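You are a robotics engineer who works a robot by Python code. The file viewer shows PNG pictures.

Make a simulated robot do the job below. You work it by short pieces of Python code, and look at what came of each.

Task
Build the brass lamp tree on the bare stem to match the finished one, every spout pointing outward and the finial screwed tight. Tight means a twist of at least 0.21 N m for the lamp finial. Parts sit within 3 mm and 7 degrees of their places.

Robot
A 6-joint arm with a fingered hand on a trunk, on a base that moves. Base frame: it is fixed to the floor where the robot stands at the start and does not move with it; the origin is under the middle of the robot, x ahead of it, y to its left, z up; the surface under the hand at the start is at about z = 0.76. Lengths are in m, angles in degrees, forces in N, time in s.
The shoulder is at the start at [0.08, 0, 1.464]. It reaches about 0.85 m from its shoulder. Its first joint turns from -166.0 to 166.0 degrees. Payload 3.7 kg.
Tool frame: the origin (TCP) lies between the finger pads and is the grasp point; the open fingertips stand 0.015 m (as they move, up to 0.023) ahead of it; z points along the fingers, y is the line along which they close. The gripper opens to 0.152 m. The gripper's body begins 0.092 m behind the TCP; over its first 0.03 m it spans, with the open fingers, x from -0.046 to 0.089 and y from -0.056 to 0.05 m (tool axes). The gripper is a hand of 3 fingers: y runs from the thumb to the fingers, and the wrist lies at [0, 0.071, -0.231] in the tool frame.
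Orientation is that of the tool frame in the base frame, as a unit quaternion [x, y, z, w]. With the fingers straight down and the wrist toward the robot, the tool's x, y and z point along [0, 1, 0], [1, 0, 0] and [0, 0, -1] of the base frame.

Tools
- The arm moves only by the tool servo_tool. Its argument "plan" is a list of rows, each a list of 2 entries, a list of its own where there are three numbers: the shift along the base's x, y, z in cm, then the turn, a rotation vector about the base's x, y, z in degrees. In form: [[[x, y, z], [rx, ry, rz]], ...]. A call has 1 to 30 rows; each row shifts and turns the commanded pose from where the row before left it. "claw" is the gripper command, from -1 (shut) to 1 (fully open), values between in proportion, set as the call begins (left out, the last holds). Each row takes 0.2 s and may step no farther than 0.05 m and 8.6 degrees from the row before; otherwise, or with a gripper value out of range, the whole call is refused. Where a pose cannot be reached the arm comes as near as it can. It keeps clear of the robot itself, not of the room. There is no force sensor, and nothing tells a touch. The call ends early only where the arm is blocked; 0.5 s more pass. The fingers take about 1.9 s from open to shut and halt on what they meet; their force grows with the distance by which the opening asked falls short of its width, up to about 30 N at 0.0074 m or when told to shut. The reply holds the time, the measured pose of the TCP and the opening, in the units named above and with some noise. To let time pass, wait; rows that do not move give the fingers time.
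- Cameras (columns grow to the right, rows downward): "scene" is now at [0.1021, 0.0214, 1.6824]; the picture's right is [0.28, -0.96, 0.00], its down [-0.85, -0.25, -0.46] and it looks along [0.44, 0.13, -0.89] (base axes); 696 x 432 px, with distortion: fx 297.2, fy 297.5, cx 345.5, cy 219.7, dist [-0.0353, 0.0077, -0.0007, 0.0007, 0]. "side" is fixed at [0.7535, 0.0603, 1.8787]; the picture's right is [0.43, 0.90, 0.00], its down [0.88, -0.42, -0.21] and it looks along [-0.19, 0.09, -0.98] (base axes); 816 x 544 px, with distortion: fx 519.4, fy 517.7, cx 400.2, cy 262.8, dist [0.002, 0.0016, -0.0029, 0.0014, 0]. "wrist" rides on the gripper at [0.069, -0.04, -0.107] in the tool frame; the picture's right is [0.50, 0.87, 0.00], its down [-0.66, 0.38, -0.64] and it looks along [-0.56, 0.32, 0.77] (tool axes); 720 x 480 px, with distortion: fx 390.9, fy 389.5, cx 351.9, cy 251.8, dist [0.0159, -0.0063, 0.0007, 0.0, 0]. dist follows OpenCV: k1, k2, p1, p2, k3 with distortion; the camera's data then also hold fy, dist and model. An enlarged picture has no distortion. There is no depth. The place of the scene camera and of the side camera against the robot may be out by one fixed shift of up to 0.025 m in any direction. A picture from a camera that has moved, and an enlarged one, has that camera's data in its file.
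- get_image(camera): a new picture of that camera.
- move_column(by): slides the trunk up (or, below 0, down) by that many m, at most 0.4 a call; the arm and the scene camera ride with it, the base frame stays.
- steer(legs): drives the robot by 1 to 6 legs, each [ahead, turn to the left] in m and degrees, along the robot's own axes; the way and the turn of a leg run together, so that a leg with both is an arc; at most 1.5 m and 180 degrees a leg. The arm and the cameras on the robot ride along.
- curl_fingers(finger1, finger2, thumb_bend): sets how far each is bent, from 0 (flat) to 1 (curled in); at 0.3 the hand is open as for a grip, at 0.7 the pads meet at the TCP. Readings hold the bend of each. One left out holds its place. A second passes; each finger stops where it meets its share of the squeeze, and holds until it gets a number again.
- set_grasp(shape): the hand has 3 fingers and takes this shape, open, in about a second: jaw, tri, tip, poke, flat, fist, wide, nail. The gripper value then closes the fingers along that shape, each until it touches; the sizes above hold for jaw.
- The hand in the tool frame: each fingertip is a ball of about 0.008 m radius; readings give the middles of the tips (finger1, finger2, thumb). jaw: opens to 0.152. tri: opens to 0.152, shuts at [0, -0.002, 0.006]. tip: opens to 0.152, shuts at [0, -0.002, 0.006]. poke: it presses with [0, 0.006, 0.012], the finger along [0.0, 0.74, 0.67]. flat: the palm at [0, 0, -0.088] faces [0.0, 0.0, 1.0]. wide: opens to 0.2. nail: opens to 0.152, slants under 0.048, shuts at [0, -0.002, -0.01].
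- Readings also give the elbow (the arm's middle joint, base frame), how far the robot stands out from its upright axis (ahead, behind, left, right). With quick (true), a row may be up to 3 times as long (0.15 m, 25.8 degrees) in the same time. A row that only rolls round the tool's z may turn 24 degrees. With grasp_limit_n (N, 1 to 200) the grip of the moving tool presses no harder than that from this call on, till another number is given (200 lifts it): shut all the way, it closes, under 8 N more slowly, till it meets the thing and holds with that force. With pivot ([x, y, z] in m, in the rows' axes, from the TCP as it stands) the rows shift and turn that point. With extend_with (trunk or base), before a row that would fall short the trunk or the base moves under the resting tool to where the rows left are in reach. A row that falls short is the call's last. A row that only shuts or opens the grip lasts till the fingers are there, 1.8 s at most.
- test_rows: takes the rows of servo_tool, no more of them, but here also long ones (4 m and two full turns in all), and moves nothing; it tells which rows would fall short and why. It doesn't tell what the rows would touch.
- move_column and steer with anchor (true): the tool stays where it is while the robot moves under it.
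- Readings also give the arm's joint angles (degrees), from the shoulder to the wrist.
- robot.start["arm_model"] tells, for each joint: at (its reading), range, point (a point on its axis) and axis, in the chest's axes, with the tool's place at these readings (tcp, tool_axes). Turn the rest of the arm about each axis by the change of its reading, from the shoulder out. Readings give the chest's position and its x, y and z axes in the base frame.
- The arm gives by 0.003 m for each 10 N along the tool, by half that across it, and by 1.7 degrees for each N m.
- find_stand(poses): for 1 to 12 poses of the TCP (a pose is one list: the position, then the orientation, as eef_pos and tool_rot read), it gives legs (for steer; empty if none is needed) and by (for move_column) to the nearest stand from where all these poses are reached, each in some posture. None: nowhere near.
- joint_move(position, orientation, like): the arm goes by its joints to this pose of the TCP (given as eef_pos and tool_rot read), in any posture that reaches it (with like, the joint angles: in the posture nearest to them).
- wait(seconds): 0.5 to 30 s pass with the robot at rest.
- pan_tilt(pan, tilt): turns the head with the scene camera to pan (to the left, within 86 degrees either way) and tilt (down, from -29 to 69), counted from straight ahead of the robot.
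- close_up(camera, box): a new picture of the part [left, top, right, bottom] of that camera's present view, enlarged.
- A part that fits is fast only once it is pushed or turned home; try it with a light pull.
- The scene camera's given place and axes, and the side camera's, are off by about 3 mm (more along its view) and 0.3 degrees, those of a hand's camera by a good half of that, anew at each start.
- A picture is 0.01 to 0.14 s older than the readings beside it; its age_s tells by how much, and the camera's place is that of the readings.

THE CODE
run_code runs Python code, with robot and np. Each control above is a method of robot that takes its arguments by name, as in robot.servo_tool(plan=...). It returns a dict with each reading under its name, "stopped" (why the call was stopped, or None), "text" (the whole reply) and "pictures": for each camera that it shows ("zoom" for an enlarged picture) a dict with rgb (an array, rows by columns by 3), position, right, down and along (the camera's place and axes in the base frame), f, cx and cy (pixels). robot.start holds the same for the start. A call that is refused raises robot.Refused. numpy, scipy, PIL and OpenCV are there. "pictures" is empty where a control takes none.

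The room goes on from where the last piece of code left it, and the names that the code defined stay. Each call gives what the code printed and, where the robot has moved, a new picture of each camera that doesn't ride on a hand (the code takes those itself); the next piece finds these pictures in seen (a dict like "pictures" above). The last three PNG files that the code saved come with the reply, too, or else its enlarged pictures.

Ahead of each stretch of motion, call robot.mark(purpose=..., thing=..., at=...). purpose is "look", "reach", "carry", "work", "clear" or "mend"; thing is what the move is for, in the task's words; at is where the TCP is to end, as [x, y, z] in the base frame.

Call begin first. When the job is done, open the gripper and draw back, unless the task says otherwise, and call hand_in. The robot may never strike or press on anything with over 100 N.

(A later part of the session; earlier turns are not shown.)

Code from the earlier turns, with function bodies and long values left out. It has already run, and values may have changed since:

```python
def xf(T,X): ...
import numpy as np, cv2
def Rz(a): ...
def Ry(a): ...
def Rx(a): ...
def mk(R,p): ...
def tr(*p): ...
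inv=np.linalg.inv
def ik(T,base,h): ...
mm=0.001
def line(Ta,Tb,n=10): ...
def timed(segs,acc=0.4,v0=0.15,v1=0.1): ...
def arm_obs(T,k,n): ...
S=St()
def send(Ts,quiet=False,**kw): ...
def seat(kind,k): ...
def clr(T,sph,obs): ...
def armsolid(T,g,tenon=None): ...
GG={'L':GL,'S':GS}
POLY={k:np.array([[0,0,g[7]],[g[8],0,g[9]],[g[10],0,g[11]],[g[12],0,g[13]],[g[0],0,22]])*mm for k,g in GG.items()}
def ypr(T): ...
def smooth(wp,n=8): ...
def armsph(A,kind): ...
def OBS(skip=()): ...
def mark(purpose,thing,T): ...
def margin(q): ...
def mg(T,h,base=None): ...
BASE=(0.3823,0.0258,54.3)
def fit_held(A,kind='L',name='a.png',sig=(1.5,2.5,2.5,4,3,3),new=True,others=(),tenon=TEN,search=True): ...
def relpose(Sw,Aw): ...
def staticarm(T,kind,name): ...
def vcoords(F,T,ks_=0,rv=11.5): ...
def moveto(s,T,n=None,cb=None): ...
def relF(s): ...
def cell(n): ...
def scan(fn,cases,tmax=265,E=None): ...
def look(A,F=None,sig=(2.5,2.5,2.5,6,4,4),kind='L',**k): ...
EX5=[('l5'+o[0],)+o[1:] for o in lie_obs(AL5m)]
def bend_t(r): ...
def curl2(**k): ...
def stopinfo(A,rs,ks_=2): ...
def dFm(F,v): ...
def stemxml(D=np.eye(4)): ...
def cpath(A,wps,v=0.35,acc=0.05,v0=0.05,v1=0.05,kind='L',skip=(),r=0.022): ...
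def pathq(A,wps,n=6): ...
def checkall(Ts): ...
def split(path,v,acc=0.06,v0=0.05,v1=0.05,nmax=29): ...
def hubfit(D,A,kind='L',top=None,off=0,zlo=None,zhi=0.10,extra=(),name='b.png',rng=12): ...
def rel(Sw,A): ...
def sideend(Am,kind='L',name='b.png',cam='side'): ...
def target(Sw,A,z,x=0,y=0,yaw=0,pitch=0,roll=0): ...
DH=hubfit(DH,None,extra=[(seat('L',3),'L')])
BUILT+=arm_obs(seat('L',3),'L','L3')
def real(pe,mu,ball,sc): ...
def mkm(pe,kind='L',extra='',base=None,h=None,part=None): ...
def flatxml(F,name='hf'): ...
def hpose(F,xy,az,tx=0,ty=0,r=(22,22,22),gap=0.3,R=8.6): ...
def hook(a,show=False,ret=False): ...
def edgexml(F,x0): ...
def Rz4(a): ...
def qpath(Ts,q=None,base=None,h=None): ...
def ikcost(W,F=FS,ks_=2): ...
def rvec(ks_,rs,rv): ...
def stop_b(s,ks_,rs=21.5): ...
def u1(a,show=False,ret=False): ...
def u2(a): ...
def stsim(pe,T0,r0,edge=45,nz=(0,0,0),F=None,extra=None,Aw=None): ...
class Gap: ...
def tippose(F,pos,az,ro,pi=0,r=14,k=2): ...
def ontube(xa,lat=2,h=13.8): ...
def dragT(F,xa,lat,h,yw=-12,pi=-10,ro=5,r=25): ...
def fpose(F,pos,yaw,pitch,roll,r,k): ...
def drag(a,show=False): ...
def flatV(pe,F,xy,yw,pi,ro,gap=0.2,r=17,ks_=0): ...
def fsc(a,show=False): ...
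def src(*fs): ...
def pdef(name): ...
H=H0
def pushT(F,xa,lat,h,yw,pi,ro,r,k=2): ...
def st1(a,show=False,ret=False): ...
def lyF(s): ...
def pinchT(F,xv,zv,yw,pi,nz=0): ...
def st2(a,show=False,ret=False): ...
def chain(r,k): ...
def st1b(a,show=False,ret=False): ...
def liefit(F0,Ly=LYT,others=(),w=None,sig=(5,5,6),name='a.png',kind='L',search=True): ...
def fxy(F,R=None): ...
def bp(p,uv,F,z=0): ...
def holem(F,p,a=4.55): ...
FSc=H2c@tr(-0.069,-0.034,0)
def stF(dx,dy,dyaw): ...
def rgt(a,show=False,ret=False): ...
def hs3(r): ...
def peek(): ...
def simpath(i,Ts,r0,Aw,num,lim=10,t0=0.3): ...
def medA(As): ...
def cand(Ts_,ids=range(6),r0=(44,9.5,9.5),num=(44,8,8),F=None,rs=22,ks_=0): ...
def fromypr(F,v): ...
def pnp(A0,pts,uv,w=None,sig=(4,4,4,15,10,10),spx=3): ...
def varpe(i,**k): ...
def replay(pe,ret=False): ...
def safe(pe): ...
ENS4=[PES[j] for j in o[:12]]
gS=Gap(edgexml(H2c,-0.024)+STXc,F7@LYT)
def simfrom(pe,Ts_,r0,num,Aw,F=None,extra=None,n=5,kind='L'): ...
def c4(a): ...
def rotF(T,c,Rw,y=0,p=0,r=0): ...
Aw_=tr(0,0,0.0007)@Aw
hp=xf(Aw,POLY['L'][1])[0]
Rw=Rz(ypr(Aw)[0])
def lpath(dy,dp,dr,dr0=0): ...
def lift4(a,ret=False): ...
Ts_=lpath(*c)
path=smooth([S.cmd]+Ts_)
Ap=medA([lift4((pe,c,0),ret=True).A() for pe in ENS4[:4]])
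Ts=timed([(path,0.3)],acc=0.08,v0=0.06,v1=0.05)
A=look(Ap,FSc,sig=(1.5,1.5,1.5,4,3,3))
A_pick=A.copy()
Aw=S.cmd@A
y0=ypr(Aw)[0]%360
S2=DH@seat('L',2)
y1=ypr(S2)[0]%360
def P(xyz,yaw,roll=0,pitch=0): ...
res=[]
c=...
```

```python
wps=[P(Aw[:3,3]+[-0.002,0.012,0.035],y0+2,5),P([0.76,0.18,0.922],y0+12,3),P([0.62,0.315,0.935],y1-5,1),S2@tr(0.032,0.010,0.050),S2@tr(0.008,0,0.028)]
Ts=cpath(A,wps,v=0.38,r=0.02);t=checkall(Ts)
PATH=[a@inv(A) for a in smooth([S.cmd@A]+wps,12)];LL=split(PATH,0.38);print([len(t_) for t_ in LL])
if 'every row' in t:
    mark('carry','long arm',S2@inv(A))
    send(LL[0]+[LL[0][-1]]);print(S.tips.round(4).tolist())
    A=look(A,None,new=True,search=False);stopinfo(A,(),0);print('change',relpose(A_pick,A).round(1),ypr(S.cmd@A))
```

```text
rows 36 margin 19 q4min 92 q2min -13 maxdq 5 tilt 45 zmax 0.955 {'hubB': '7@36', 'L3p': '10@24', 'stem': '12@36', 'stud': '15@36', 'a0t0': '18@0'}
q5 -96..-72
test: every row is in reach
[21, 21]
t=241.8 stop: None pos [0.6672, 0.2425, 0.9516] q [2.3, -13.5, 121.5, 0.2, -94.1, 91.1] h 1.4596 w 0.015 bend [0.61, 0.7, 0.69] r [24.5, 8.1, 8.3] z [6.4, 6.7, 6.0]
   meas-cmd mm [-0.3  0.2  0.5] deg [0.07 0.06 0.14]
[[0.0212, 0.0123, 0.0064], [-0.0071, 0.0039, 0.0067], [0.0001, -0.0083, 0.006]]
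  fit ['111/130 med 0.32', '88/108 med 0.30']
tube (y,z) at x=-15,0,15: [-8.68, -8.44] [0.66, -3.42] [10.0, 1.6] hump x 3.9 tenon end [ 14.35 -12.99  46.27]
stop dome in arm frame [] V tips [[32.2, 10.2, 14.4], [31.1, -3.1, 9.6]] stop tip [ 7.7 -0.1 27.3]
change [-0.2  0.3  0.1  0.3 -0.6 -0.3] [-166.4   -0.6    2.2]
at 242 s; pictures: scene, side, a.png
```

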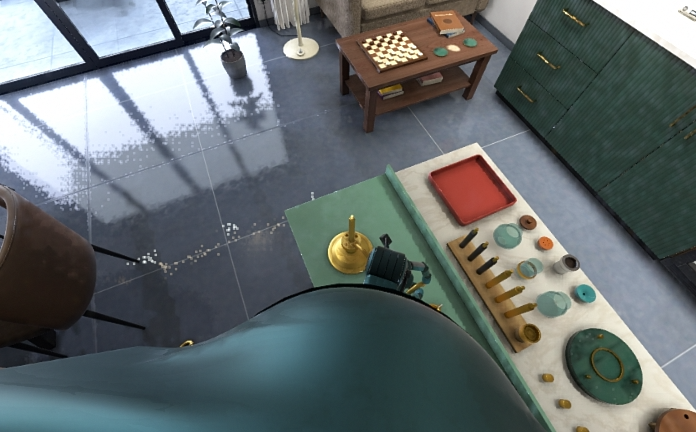

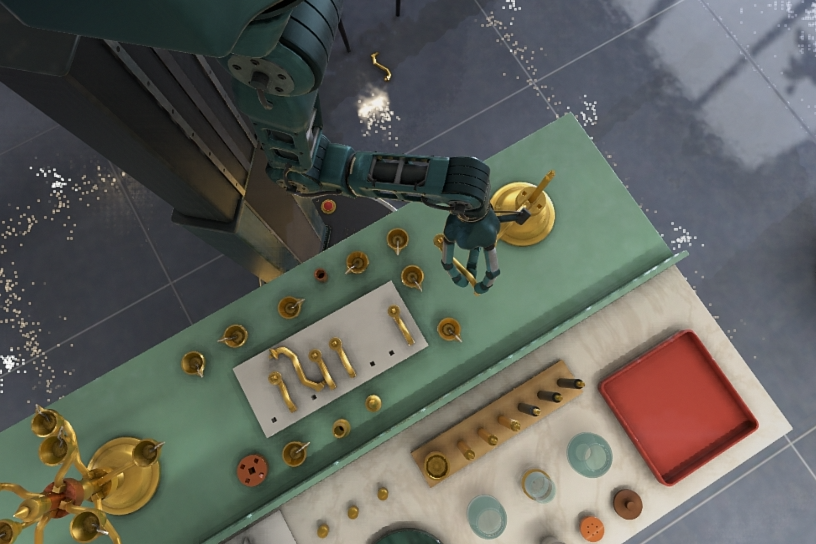

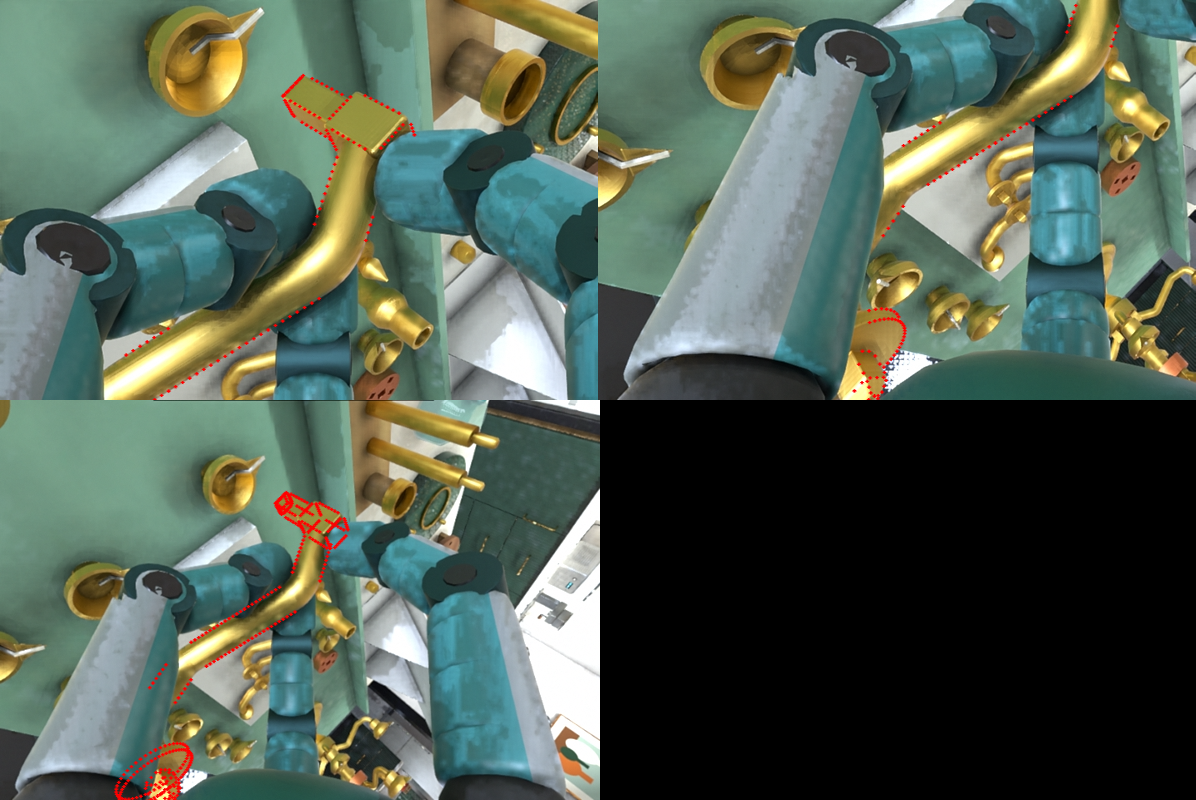

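```python
send(LL[1]+[LL[1][-1]]*2);print(S.tips.round(4).tolist())
A=look(A,None,new=True,search=False);stopinfo(A,(),0);print('change',relpose(A_pick,A).round(1))
D=hubfit(DH,A,extra=[(seat('L',3),'L')]);Sw=D@seat('L',2);X=rel(Sw,A)
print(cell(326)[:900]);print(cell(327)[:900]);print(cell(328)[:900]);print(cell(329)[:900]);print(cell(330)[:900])
```

```text
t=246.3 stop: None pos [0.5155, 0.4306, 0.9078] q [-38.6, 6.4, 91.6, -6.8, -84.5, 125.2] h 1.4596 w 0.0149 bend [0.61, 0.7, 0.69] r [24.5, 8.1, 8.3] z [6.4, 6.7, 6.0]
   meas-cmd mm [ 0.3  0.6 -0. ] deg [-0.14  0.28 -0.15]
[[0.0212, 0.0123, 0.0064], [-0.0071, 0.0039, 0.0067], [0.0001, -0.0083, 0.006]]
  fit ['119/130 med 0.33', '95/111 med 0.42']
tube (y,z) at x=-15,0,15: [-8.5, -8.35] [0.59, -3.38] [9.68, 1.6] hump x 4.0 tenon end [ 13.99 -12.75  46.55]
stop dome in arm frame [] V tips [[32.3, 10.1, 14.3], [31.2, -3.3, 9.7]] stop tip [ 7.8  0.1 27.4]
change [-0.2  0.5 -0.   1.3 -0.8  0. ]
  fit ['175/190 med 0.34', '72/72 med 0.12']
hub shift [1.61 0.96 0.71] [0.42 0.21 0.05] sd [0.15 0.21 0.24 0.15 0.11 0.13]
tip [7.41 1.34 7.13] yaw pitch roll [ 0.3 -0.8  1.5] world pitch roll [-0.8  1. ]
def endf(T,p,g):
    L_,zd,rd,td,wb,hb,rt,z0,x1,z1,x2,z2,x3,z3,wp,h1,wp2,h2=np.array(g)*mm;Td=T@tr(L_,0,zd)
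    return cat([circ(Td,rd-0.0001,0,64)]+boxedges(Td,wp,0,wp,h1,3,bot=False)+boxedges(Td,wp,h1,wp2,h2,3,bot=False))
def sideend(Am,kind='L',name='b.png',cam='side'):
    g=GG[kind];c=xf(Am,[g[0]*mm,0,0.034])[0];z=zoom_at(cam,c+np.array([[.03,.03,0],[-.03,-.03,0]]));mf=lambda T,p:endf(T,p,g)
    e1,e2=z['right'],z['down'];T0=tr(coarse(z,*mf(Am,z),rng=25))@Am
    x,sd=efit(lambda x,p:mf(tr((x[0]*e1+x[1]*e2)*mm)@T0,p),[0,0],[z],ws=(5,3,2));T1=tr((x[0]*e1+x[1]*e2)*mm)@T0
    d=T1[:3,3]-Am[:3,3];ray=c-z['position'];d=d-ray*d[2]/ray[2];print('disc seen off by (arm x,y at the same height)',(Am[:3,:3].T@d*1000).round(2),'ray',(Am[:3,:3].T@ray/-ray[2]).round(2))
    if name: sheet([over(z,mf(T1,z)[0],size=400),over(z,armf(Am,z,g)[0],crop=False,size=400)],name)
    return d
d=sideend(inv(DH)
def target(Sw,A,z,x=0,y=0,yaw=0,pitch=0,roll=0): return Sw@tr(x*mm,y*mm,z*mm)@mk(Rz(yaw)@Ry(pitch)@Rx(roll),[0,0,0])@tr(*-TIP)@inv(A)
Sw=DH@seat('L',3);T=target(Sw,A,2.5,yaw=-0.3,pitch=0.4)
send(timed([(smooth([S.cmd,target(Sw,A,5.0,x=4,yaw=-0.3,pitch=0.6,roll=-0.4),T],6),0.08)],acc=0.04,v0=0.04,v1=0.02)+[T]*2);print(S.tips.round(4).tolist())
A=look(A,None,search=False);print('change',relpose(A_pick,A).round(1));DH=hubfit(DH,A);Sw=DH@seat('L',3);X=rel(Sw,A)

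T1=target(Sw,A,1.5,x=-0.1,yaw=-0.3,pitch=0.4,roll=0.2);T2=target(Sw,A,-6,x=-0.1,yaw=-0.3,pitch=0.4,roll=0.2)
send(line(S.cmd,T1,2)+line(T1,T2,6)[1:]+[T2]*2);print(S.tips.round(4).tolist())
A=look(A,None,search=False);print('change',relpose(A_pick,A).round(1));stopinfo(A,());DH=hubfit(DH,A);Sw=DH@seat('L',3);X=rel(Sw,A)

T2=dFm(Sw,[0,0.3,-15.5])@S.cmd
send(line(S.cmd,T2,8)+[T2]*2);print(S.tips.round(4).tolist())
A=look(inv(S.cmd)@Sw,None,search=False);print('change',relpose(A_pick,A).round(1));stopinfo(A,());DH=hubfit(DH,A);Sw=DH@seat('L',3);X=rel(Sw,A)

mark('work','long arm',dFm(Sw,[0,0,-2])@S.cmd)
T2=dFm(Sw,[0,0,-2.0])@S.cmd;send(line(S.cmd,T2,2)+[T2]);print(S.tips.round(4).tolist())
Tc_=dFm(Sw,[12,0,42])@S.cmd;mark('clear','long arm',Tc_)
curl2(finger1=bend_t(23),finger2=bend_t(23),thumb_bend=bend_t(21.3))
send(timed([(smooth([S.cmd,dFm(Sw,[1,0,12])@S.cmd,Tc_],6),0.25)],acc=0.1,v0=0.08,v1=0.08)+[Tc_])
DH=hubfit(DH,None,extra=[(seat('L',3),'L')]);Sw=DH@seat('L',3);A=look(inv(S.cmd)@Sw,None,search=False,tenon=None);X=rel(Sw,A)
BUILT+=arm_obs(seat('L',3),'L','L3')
at 246 s; pictures: scene, side, a.png, b.png
```

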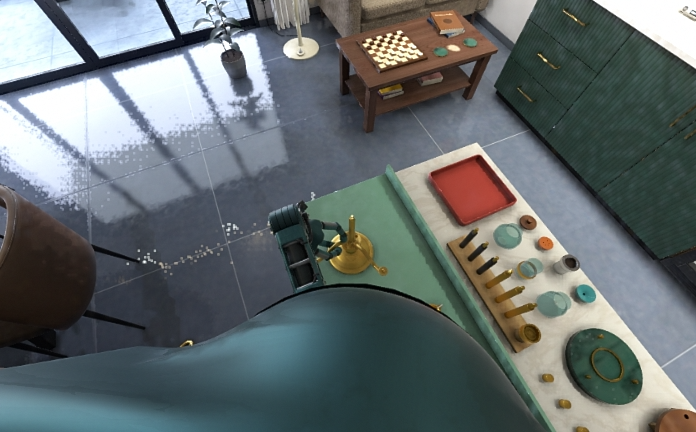

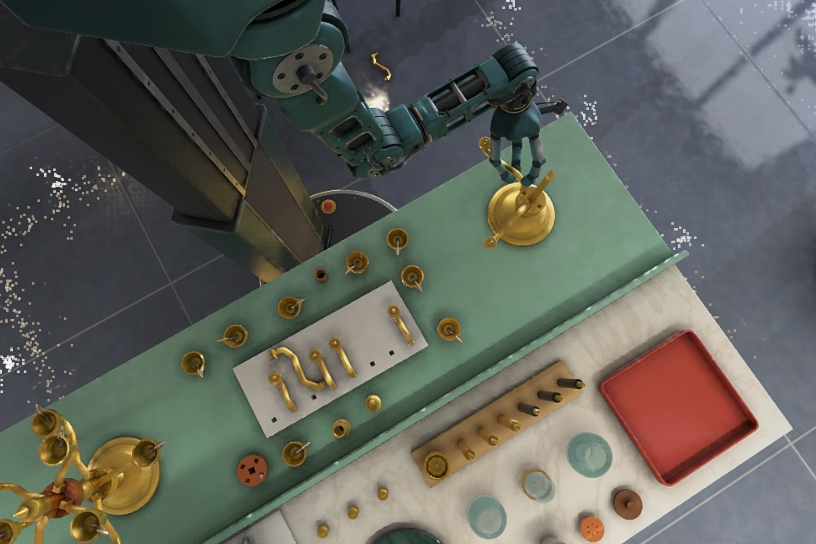

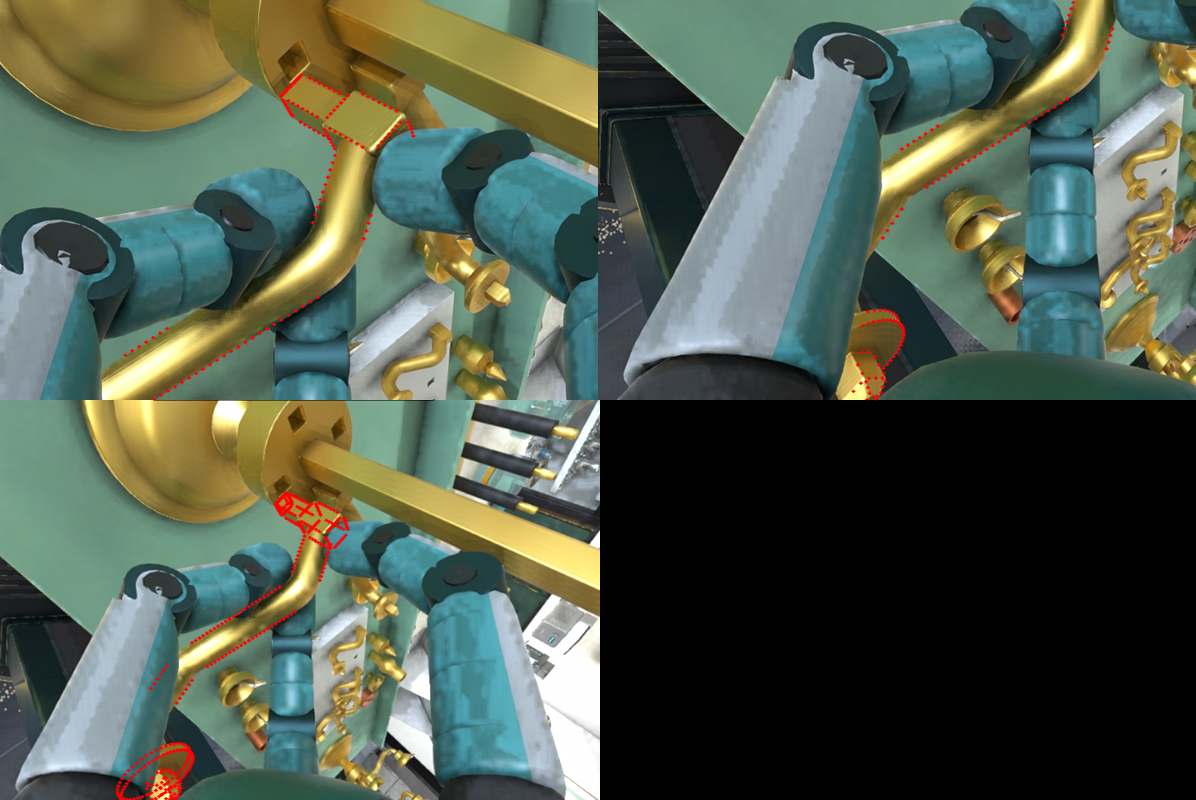

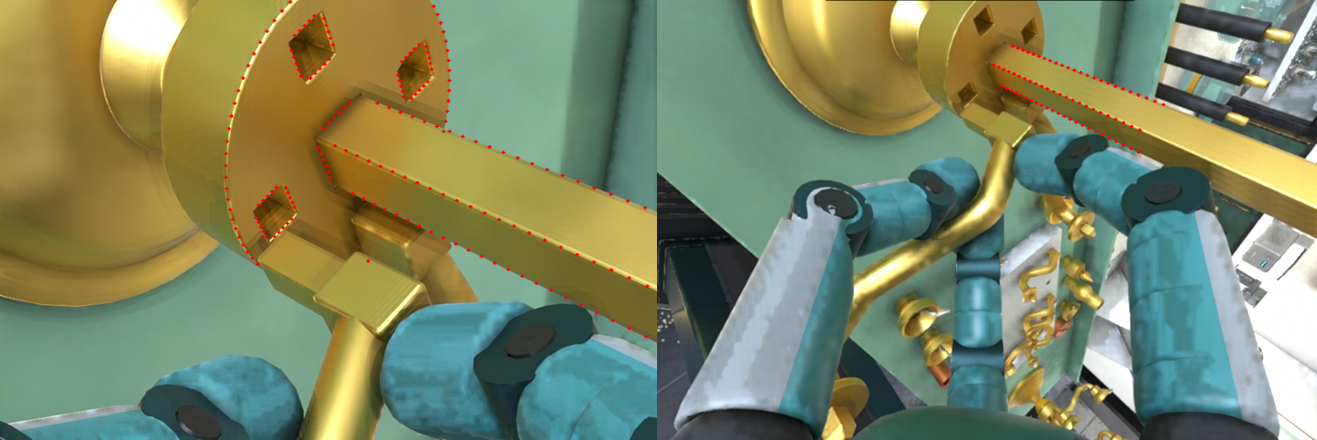

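```python
DH=D;d=sideend(inv(DH)@S.cmd@A,name='c.png')
T=target(Sw,A,2.5,pitch=0.3)
send(timed([(smooth([S.cmd,target(Sw,A,5.0,x=3.5,y=0.5,pitch=0,roll=0.5),T],6),0.08)],acc=0.04,v0=0.04,v1=0.02)+[T]*2);print(S.tips.round(4).tolist())
A=look(A,None,search=False);print('change',relpose(A_pick,A).round(1));DH=hubfit(DH,A,extra=[(seat('L',3),'L')]);Sw=DH@seat('L',2);X=rel(Sw,A)
```

```text
fit ['93/108 med 0.57']
disc seen off by (arm x,y at the same height) [-0.25 -0.69  0.02] ray [ 0.18 -0.48 -0.99]
t=247.6 stop: None pos [0.5211, 0.4334, 0.9034] q [-38.3, 5.8, 90.9, -7.6, -81.6, 125.2] h 1.4596 w 0.0149 bend [0.61, 0.7, 0.69] r [24.5, 8.1, 8.3] z [6.4, 6.7, 6.0]
   meas-cmd mm [-0.1  0.6  0.8] deg [-0.36 -0.15  0.08]
[[0.0212, 0.0123, 0.0064], [-0.0071, 0.0039, 0.0067], [0.0001, -0.0083, 0.006]]
  fit ['117/130 med 0.42', '93/111 med 0.31']
tube (y,z) at x=-15,0,15: [-8.4, -8.37] [0.7, -3.36] [9.79, 1.65] hump x 4.0 tenon end [ 13.92 -12.76  46.54]
change [-0.2  0.5 -0.   1.2 -0.9 -0. ]
  fit ['185/193 med 0.39', '62/62 med 0.14']
hub shift [ 2.78  0.52 -0.08] [ 0.44  0.36 -0.24] sd [0.1  0.13 0.16 0.12 0.09 0.13]
tip [ 1.02 -0.7   3.22] yaw pitch roll [ 0.3  0.3 -0. ] world pitch roll [ 0.2 -0.6]
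at 248 s; pictures: scene, side, c.png, a.png, b.png
```

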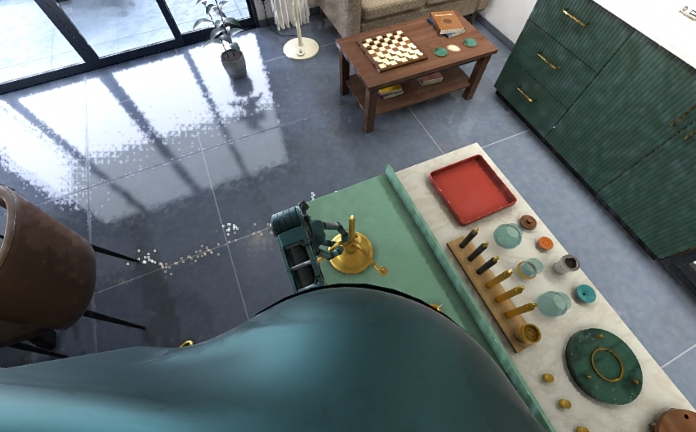

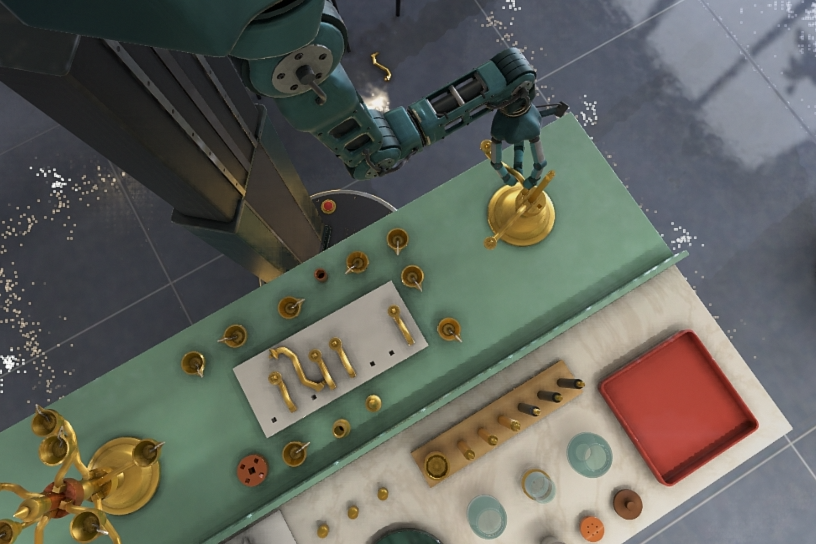

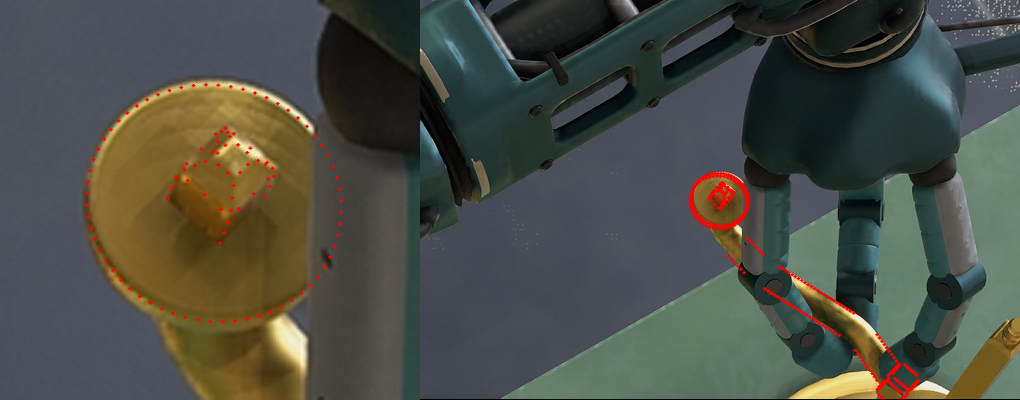

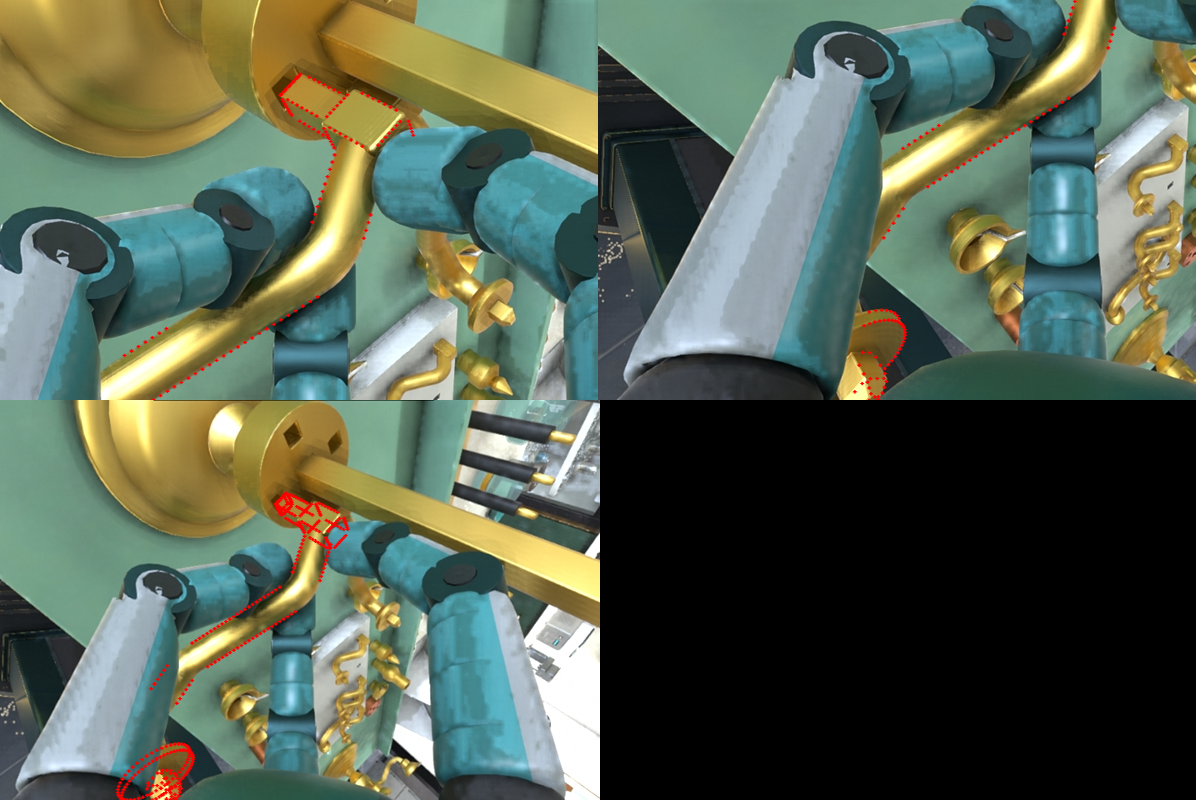

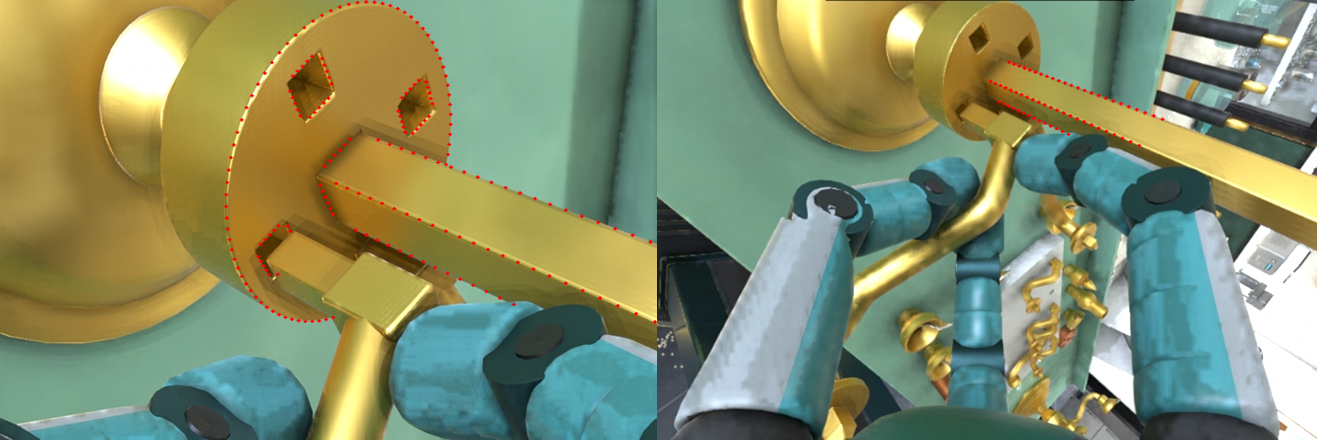

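```python
T1=target(Sw,A,1.8,x=-0.1,y=-0.1,pitch=0.3);T2=target(Sw,A,-6,x=-0.1,y=-0.1,pitch=0.3)
send(line(S.cmd,T1,2)+line(T1,T2,6)[1:]+[T2]*2);print(S.tips.round(4).tolist())
A=look(A,None,search=False);print('change',relpose(A_pick,A).round(1));stopinfo(A,(),0);DH=hubfit(DH,A,extra=[(seat('L',3),'L')]);Sw=DH@seat('L',2);X=rel(Sw,A)
```

```text
t=249.7 stop: None pos [0.5215, 0.4333, 0.8935] q [-37.8, 6.0, 88.6, -7.3, -79.4, 125.5] h 1.4596 w 0.0147 bend [0.61, 0.7, 0.69] r [24.5, 8.1, 7.8] z [6.4, 6.7, 6.0]
   meas-cmd mm [-0.9  0.4  0.1] deg [-0.14  0.32 -0.13]
[[0.0212, 0.0123, 0.0064], [-0.0071, 0.0039, 0.0067], [-0.0004, -0.0078, 0.006]]
  fit ['90/128 med 0.36', '93/112 med 0.29']
tube (y,z) at x=-15,0,15: [-8.09, -8.68] [0.85, -3.58] [9.79, 1.52] hump x 4.2 tenon end [ 13.55 -12.6   46.48]
change [-0.1  0.7 -0.   1.6 -1.4  0.1]
stop dome in arm frame [] V tips [[32.4, 9.9, 13.9], [31.4, -2.8, 9.6]] stop tip [ 8.   0.1 27.3]
  fit ['173/184 med 0.37', '57/59 med 0.19']
hub shift [2.53 0.34 0.97] [ 0.39 -0.01 -0.26] sd [0.11 0.14 0.16 0.12 0.08 0.14]
tip [-0.1   0.11 -6.9 ] yaw pitch roll [ 0.1 -0.5  0.3] world pitch roll [-0.4 -0.1]
at 250 s; pictures: scene, side, a.png, b.png
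```

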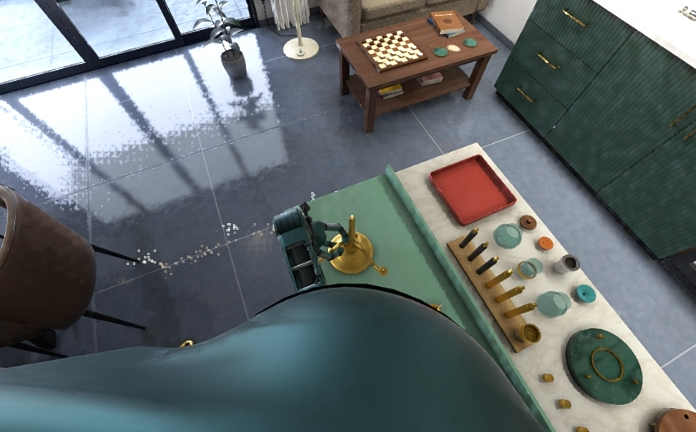

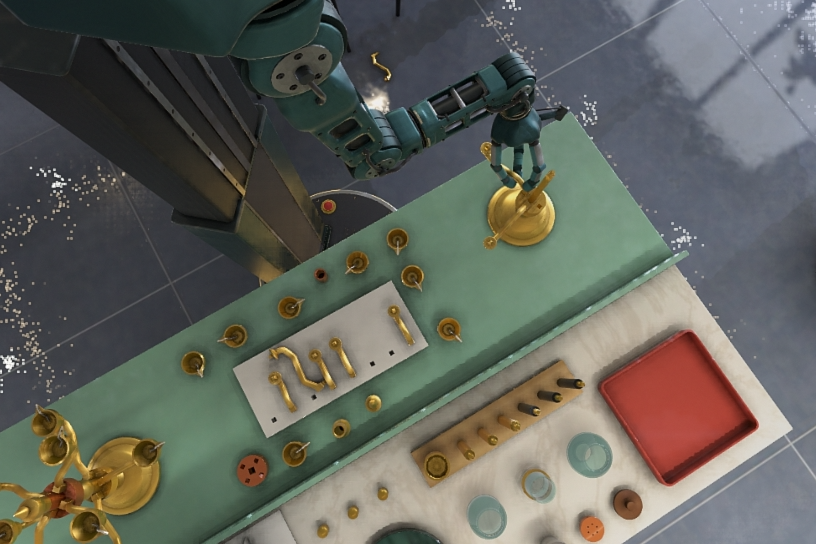

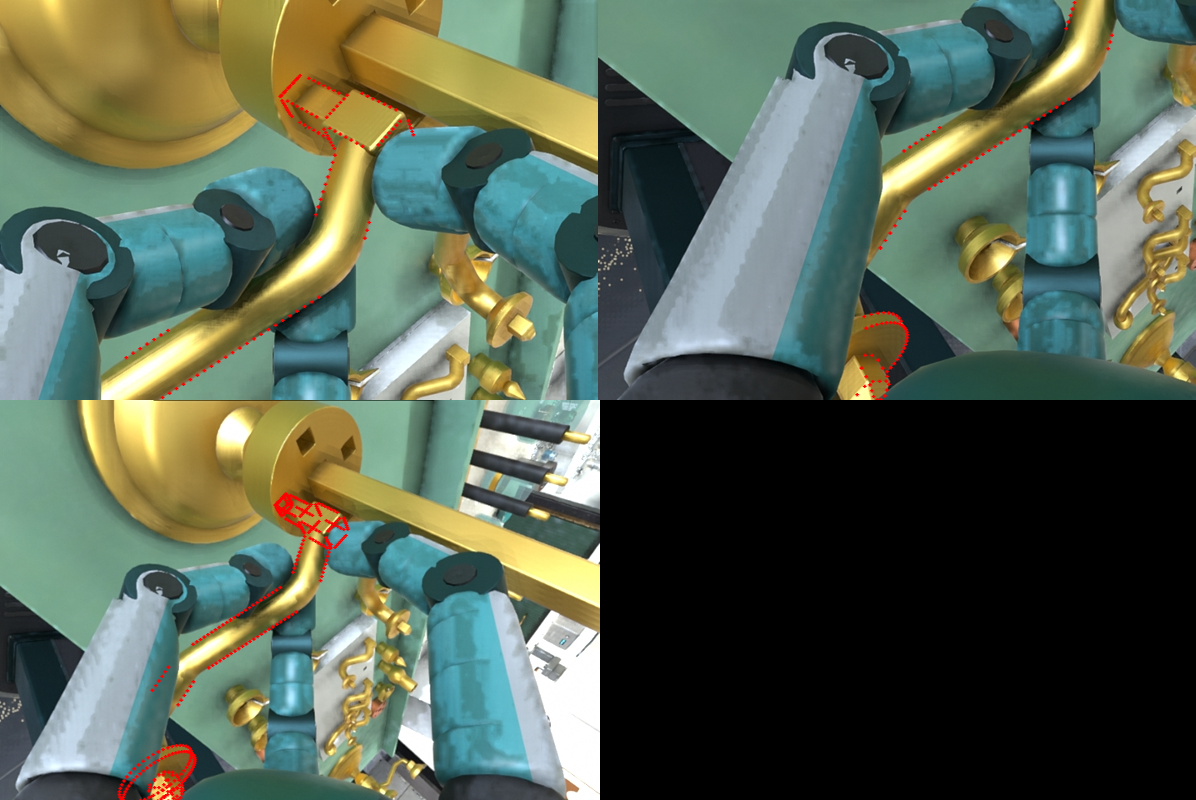

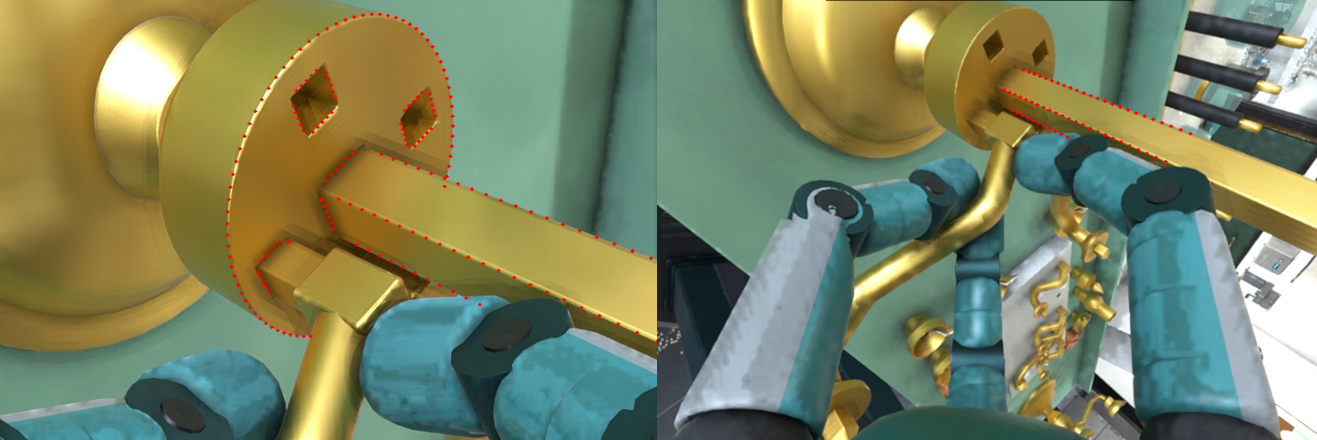

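```python
T2=dFm(Sw,[0,0,-15.0])@S.cmd
send(line(S.cmd,T2,8)+[T2]*2);print(S.tips.round(4).tolist())
A=look(inv(S.cmd)@Sw,None,search=False,tenon=None);print('change',relpose(A_pick,A).round(1));stopinfo(A,(),0);DH=hubfit(DH,A,extra=[(seat('L',3),'L')]);Sw=DH@seat('L',2);X=rel(Sw,A)
gs=Gap(stemxml(DH)+staticarm(DH@seat('L',3),'L','n3'),Sw)
for v in([10,-4,42],[12,-8,42],[14,-12,42]):
    print(v,[gs(dFm(Sw,np.array(v)*u-[0,0,2])@S.cmd,[25,26,26],Aw=Sw) for u in(0.0,0.15,0.3,0.45,0.6,1)])
```

```text
t=252.2 stop: None pos [0.5214, 0.4329, 0.8789] q [-38.0, 6.2, 85.1, -7.6, -76.1, 126.2] h 1.4596 w 0.0176 bend [0.6, 0.7, 0.7] r [27.6, 9.2, 9.7] z [6.1, 6.0, 5.9]
   meas-cmd mm [-1.  -0.1  0.5] deg [-0.07 -0.05 -0.18]
[[0.0241, 0.0134, 0.0061], [-0.0081, 0.0044, 0.006], [0.0002, -0.0097, 0.0059]]
  fit ['83/91 med 0.36', '107/130 med 0.31']
tube (y,z) at x=-15,0,15: [-7.42, -8.93] [1.65, -4.43] [10.73, 0.07] hump x 4.0 tenon end [ 14.87 -10.93  45.41]
change [-0.5  0.7  2.2  1.7  0.5  0.5]
stop dome in arm frame [] V tips [[33.3, 10.3, 13.4], [31.6, -4.9, 7.6]] stop tip [ 5.  -0.9 27.1]
  fit ['138/147 med 0.32', '40/40 med 0.23']
hub shift [3.19 0.76 0.31] [ 0.02 -0.21 -0.18] sd [0.15 0.17 0.19 0.11 0.1  0.17]
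tip [ -0.31   0.22 -19.06] yaw pitch roll [ 0.4  1.3 -0.1] world pitch roll [ 1.5 -0. ]
[10, -4, 42] [{'part': -4.2, 'ns': 5.9, 'n3': 16.2}, {'part': 0.6, 'ns': 7.4, 'n3': 19.9}, {'part': 5.5, 'ns': 9.0, 'n3': 24.5}, {'part': 5.3, 'ns': 10.6, 'n3': 29.6}, {'part': 4.9, 'ns': 12.1, 'n3': 30.0}, {'part': 12.5, 'ns': 16.3, 'n3': 30.0}]
[12, -8, 42] [{'part': -4.2, 'ns': 5.9, 'n3': 16.2}, {'part': 0.5, 'ns': 7.8, 'n3': 20.5}, {'part': 5.2, 'ns': 9.8, 'n3': 25.5}, {'part': 6.9, 'ns': 11.7, 'n3': 30.0}, {'part': 7.3, 'ns': 13.8, 'n3': 30.0}, {'part': 16.1, 'ns': 19.3, 'n3': 30.0}]
[14, -12, 42] [{'part': -4.2, 'ns': 5.9, 'n3': 16.2}, {'part': 0.4, 'ns': 8.2, 'n3': 21.0}, {'part': 5.1, 'ns': 10.6, 'n3': 26.5}, {'part': 8.6, 'ns': 13.1, 'n3': 30.0}, {'part': 9.7, 'ns': 15.6, 'n3': 30.0}, {'part': 19.8, 'ns': 22.6, 'n3': 30.0}]
at 252 s; pictures: scene, side, a.png, b.png
```

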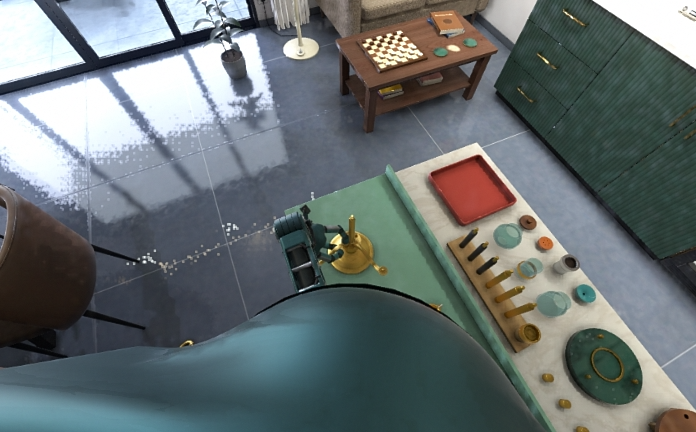

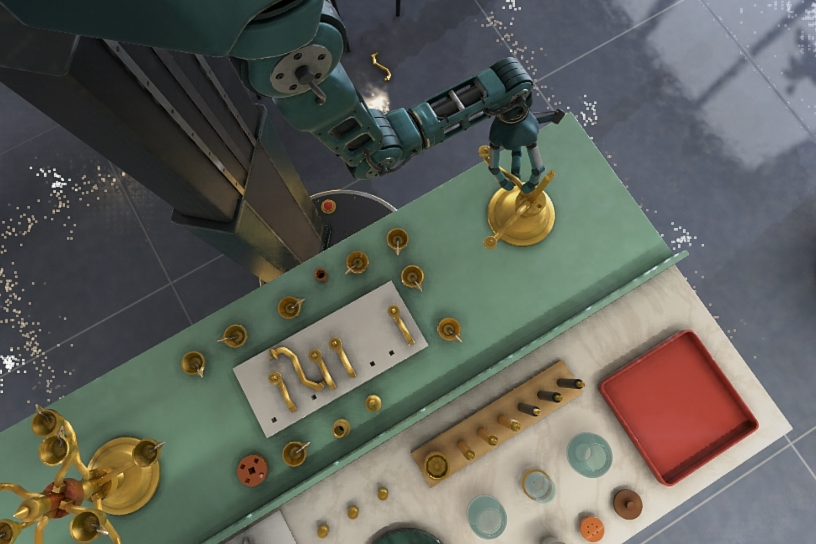

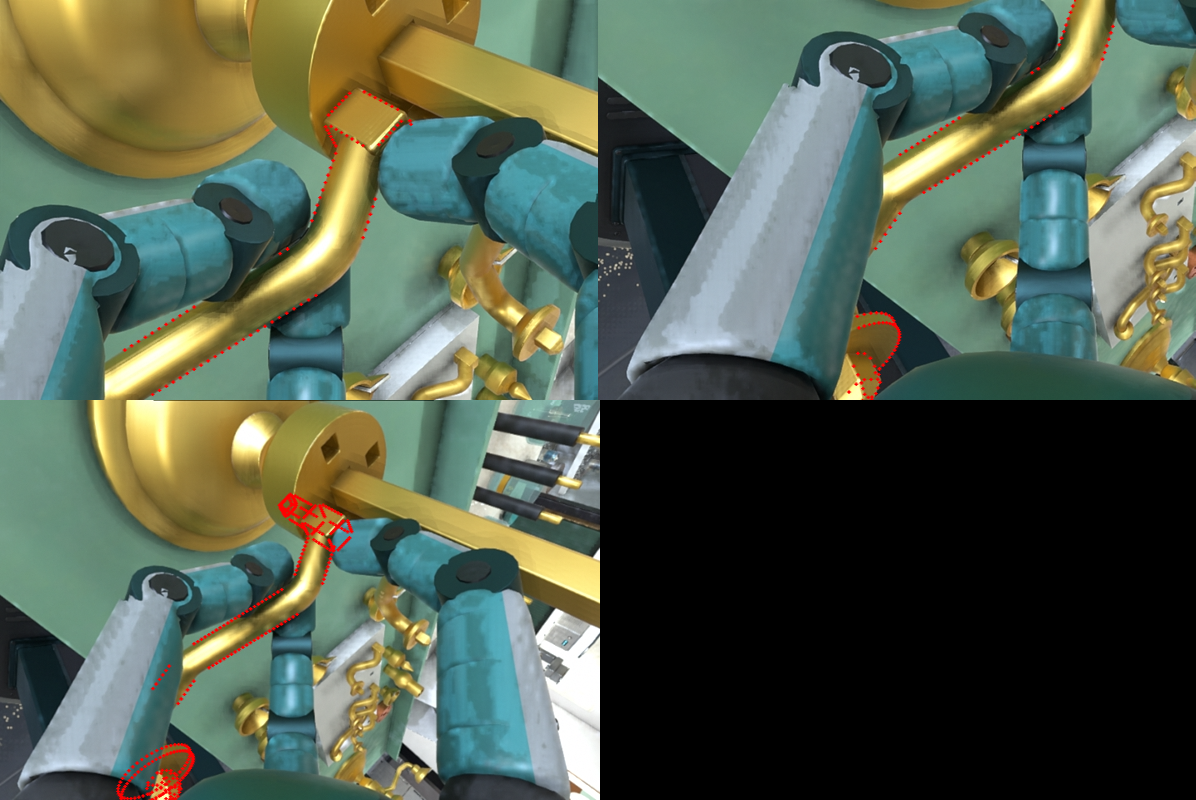

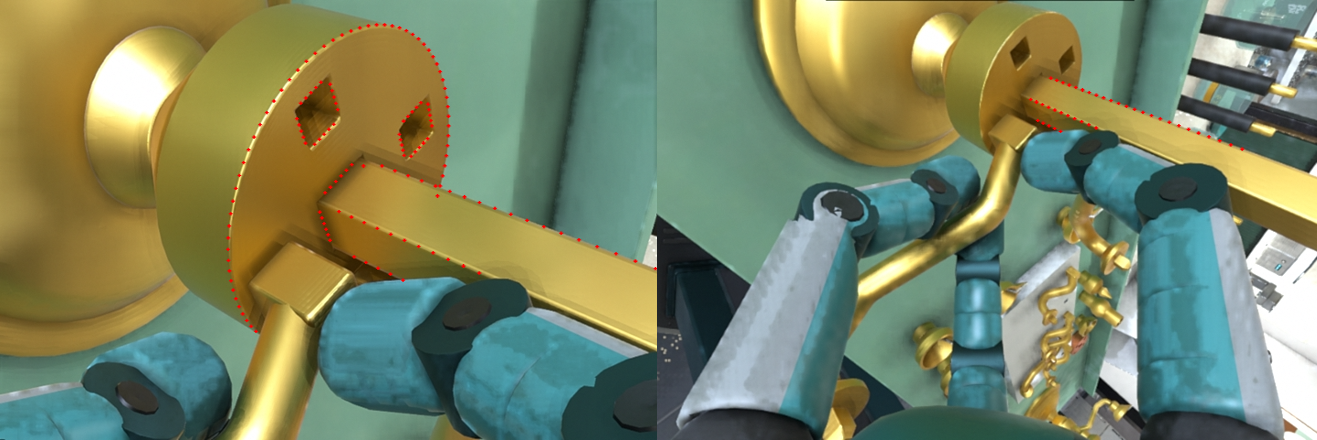

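```python
mark('work','long arm',dFm(Sw,[0,0,-2])@S.cmd)
T2=dFm(Sw,[0.5,0,-2.0])@S.cmd;send(line(S.cmd,T2,2)+[T2]);print(S.tips.round(4).tolist())
A=look(inv(S.cmd)@Sw,None,search=False,tenon=None);DH=hubfit(DH,A,extra=[(seat('L',3),'L')],name=None);Sw=DH@seat('L',2);X=rel(Sw,A)
Tc_=dFm(Sw,[14,-11,42])@S.cmd;mark('clear','long arm',Tc_)
curl2(finger1=bend_t(27),finger2=bend_t(26),thumb_bend=bend_t(26))
send(timed([(smooth([S.cmd,dFm(Sw,[1,-1.5,8])@S.cmd,Tc_],6),0.25)],acc=0.08,v0=0.05,v1=0.08)+[Tc_]);print(S.tips.round(4).tolist())
DH=hubfit(DH,None,extra=[(seat('L',3),'L'),(seat('L',2),'L')]);Sw=DH@seat('L',2);A=look(inv(S.cmd)@Sw,None,search=False,tenon=None);X=rel(Sw,A)
BUILT+=arm_obs(seat('L',2),'L','L2')
S3_=DH@seat('L',3);A3=fit_held(inv(S.cmd)@S3_,search=False,tenon=None,name='c.png',others=[armsolid(A,GG['L'])]);rel(S3_,A3)
```

```text
t=253.1 stop: None pos [0.5209, 0.4318, 0.8777] q [-38.1, 6.2, 84.8, -7.6, -75.8, 126.3] h 1.4596 w 0.0202 bend [0.59, 0.7, 0.7] r [29.8, 8.5, 9.7] z [6.1, 5.9, 5.9]
   meas-cmd mm [-1.1 -1.   1.3] deg [-0.07 -0.05 -0.18]
[[0.0255, 0.0154, 0.0061], [-0.0078, 0.0033, 0.0059], [0.0002, -0.0097, 0.0059]]
  fit ['90/97 med 0.38', '114/141 med 0.27']
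tube (y,z) at x=-15,0,15: [-7.19, -9.94] [1.89, -5.48] [10.96, -1.01] hump x 4.9 tenon end [ 15.77 -10.03  44.66]
  fit ['139/146 med 0.34', '39/39 med 0.20']
hub shift [ 3.17  0.89 -0.26] [ 0.02 -0.18 -0.27] sd [0.14 0.17 0.18 0.11 0.1  0.16]
tip [ -0.38   0.29 -19.15] yaw pitch roll [0.5 1.4 0.1] world pitch roll [1.6 0.1]
t=254.5 stop: None pos [0.5212, 0.4335, 0.8792] q [-38.2, 6.2, 85.0, -7.9, -75.7, 126.3] h 1.4596 w 0.0314 bend [0.59, 0.64, 0.61] r [28.9, 20.3, 25.2] z [7.3, 5.9, 6.1]
[[0.0253, 0.014, 0.0073], [-0.0176, 0.0101, 0.0059], [-0.0002, -0.0252, 0.0061]] meas-cmd [-0.8  0.7  2.8]
t=256.1 stop: None pos [0.5053, 0.439, 0.9183] q [-40.8, 7.1, 92.5, -8.0, -84.7, 127.8] h 1.4596 w 0.0264 bend [0.63, 0.61, 0.61] r [22.5, 25.6, 25.2] z [4.7, 5.9, 6.1]
   meas-cmd mm [ 0.4  0.8 -0.1] deg [-0.06  0.19 -0.2 ]
[[0.0197, 0.0109, 0.0047], [-0.0227, 0.0119, 0.0059], [-0.0002, -0.0252, 0.0061]]
  fit ['173/188 med 0.40', '72/72 med 0.17']
hub shift [ 3.06 -0.32  0.95] [-0.15 -0.53 -0.16] sd [0.18 0.22 0.27 0.15 0.12 0.15]
  fit ['91/101 med 0.41', '117/126 med 0.21']
tube (y,z) at x=-15,0,15: [-12.8, 34.49] [-3.33, 39.13] [6.14, 43.78] hump x -3.6 tenon end [  7.56 -20.75  86.56]
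tip [  0.38  -0.61 -18.83] yaw pitch roll [-0.4  1.2 -1.3] world pitch roll [ 1.6 -1. ]
  fit ['48/83 med 0.48', '52/146 med 0.84']
tube (y,z) at x=-15,0,15: [66.87, 102.65] [54.02, 88.6] [41.17, 74.55] hump x 7.2 tenon end [ 11.44   1.55 105.27]
tip [ -0.07  -0.4  -19.33] yaw pitch roll [0.3 0.2 0.8] world pitch roll [-0.1  1.2]
at 256 s; pictures: scene, side, b.png, a.png, c.png
```

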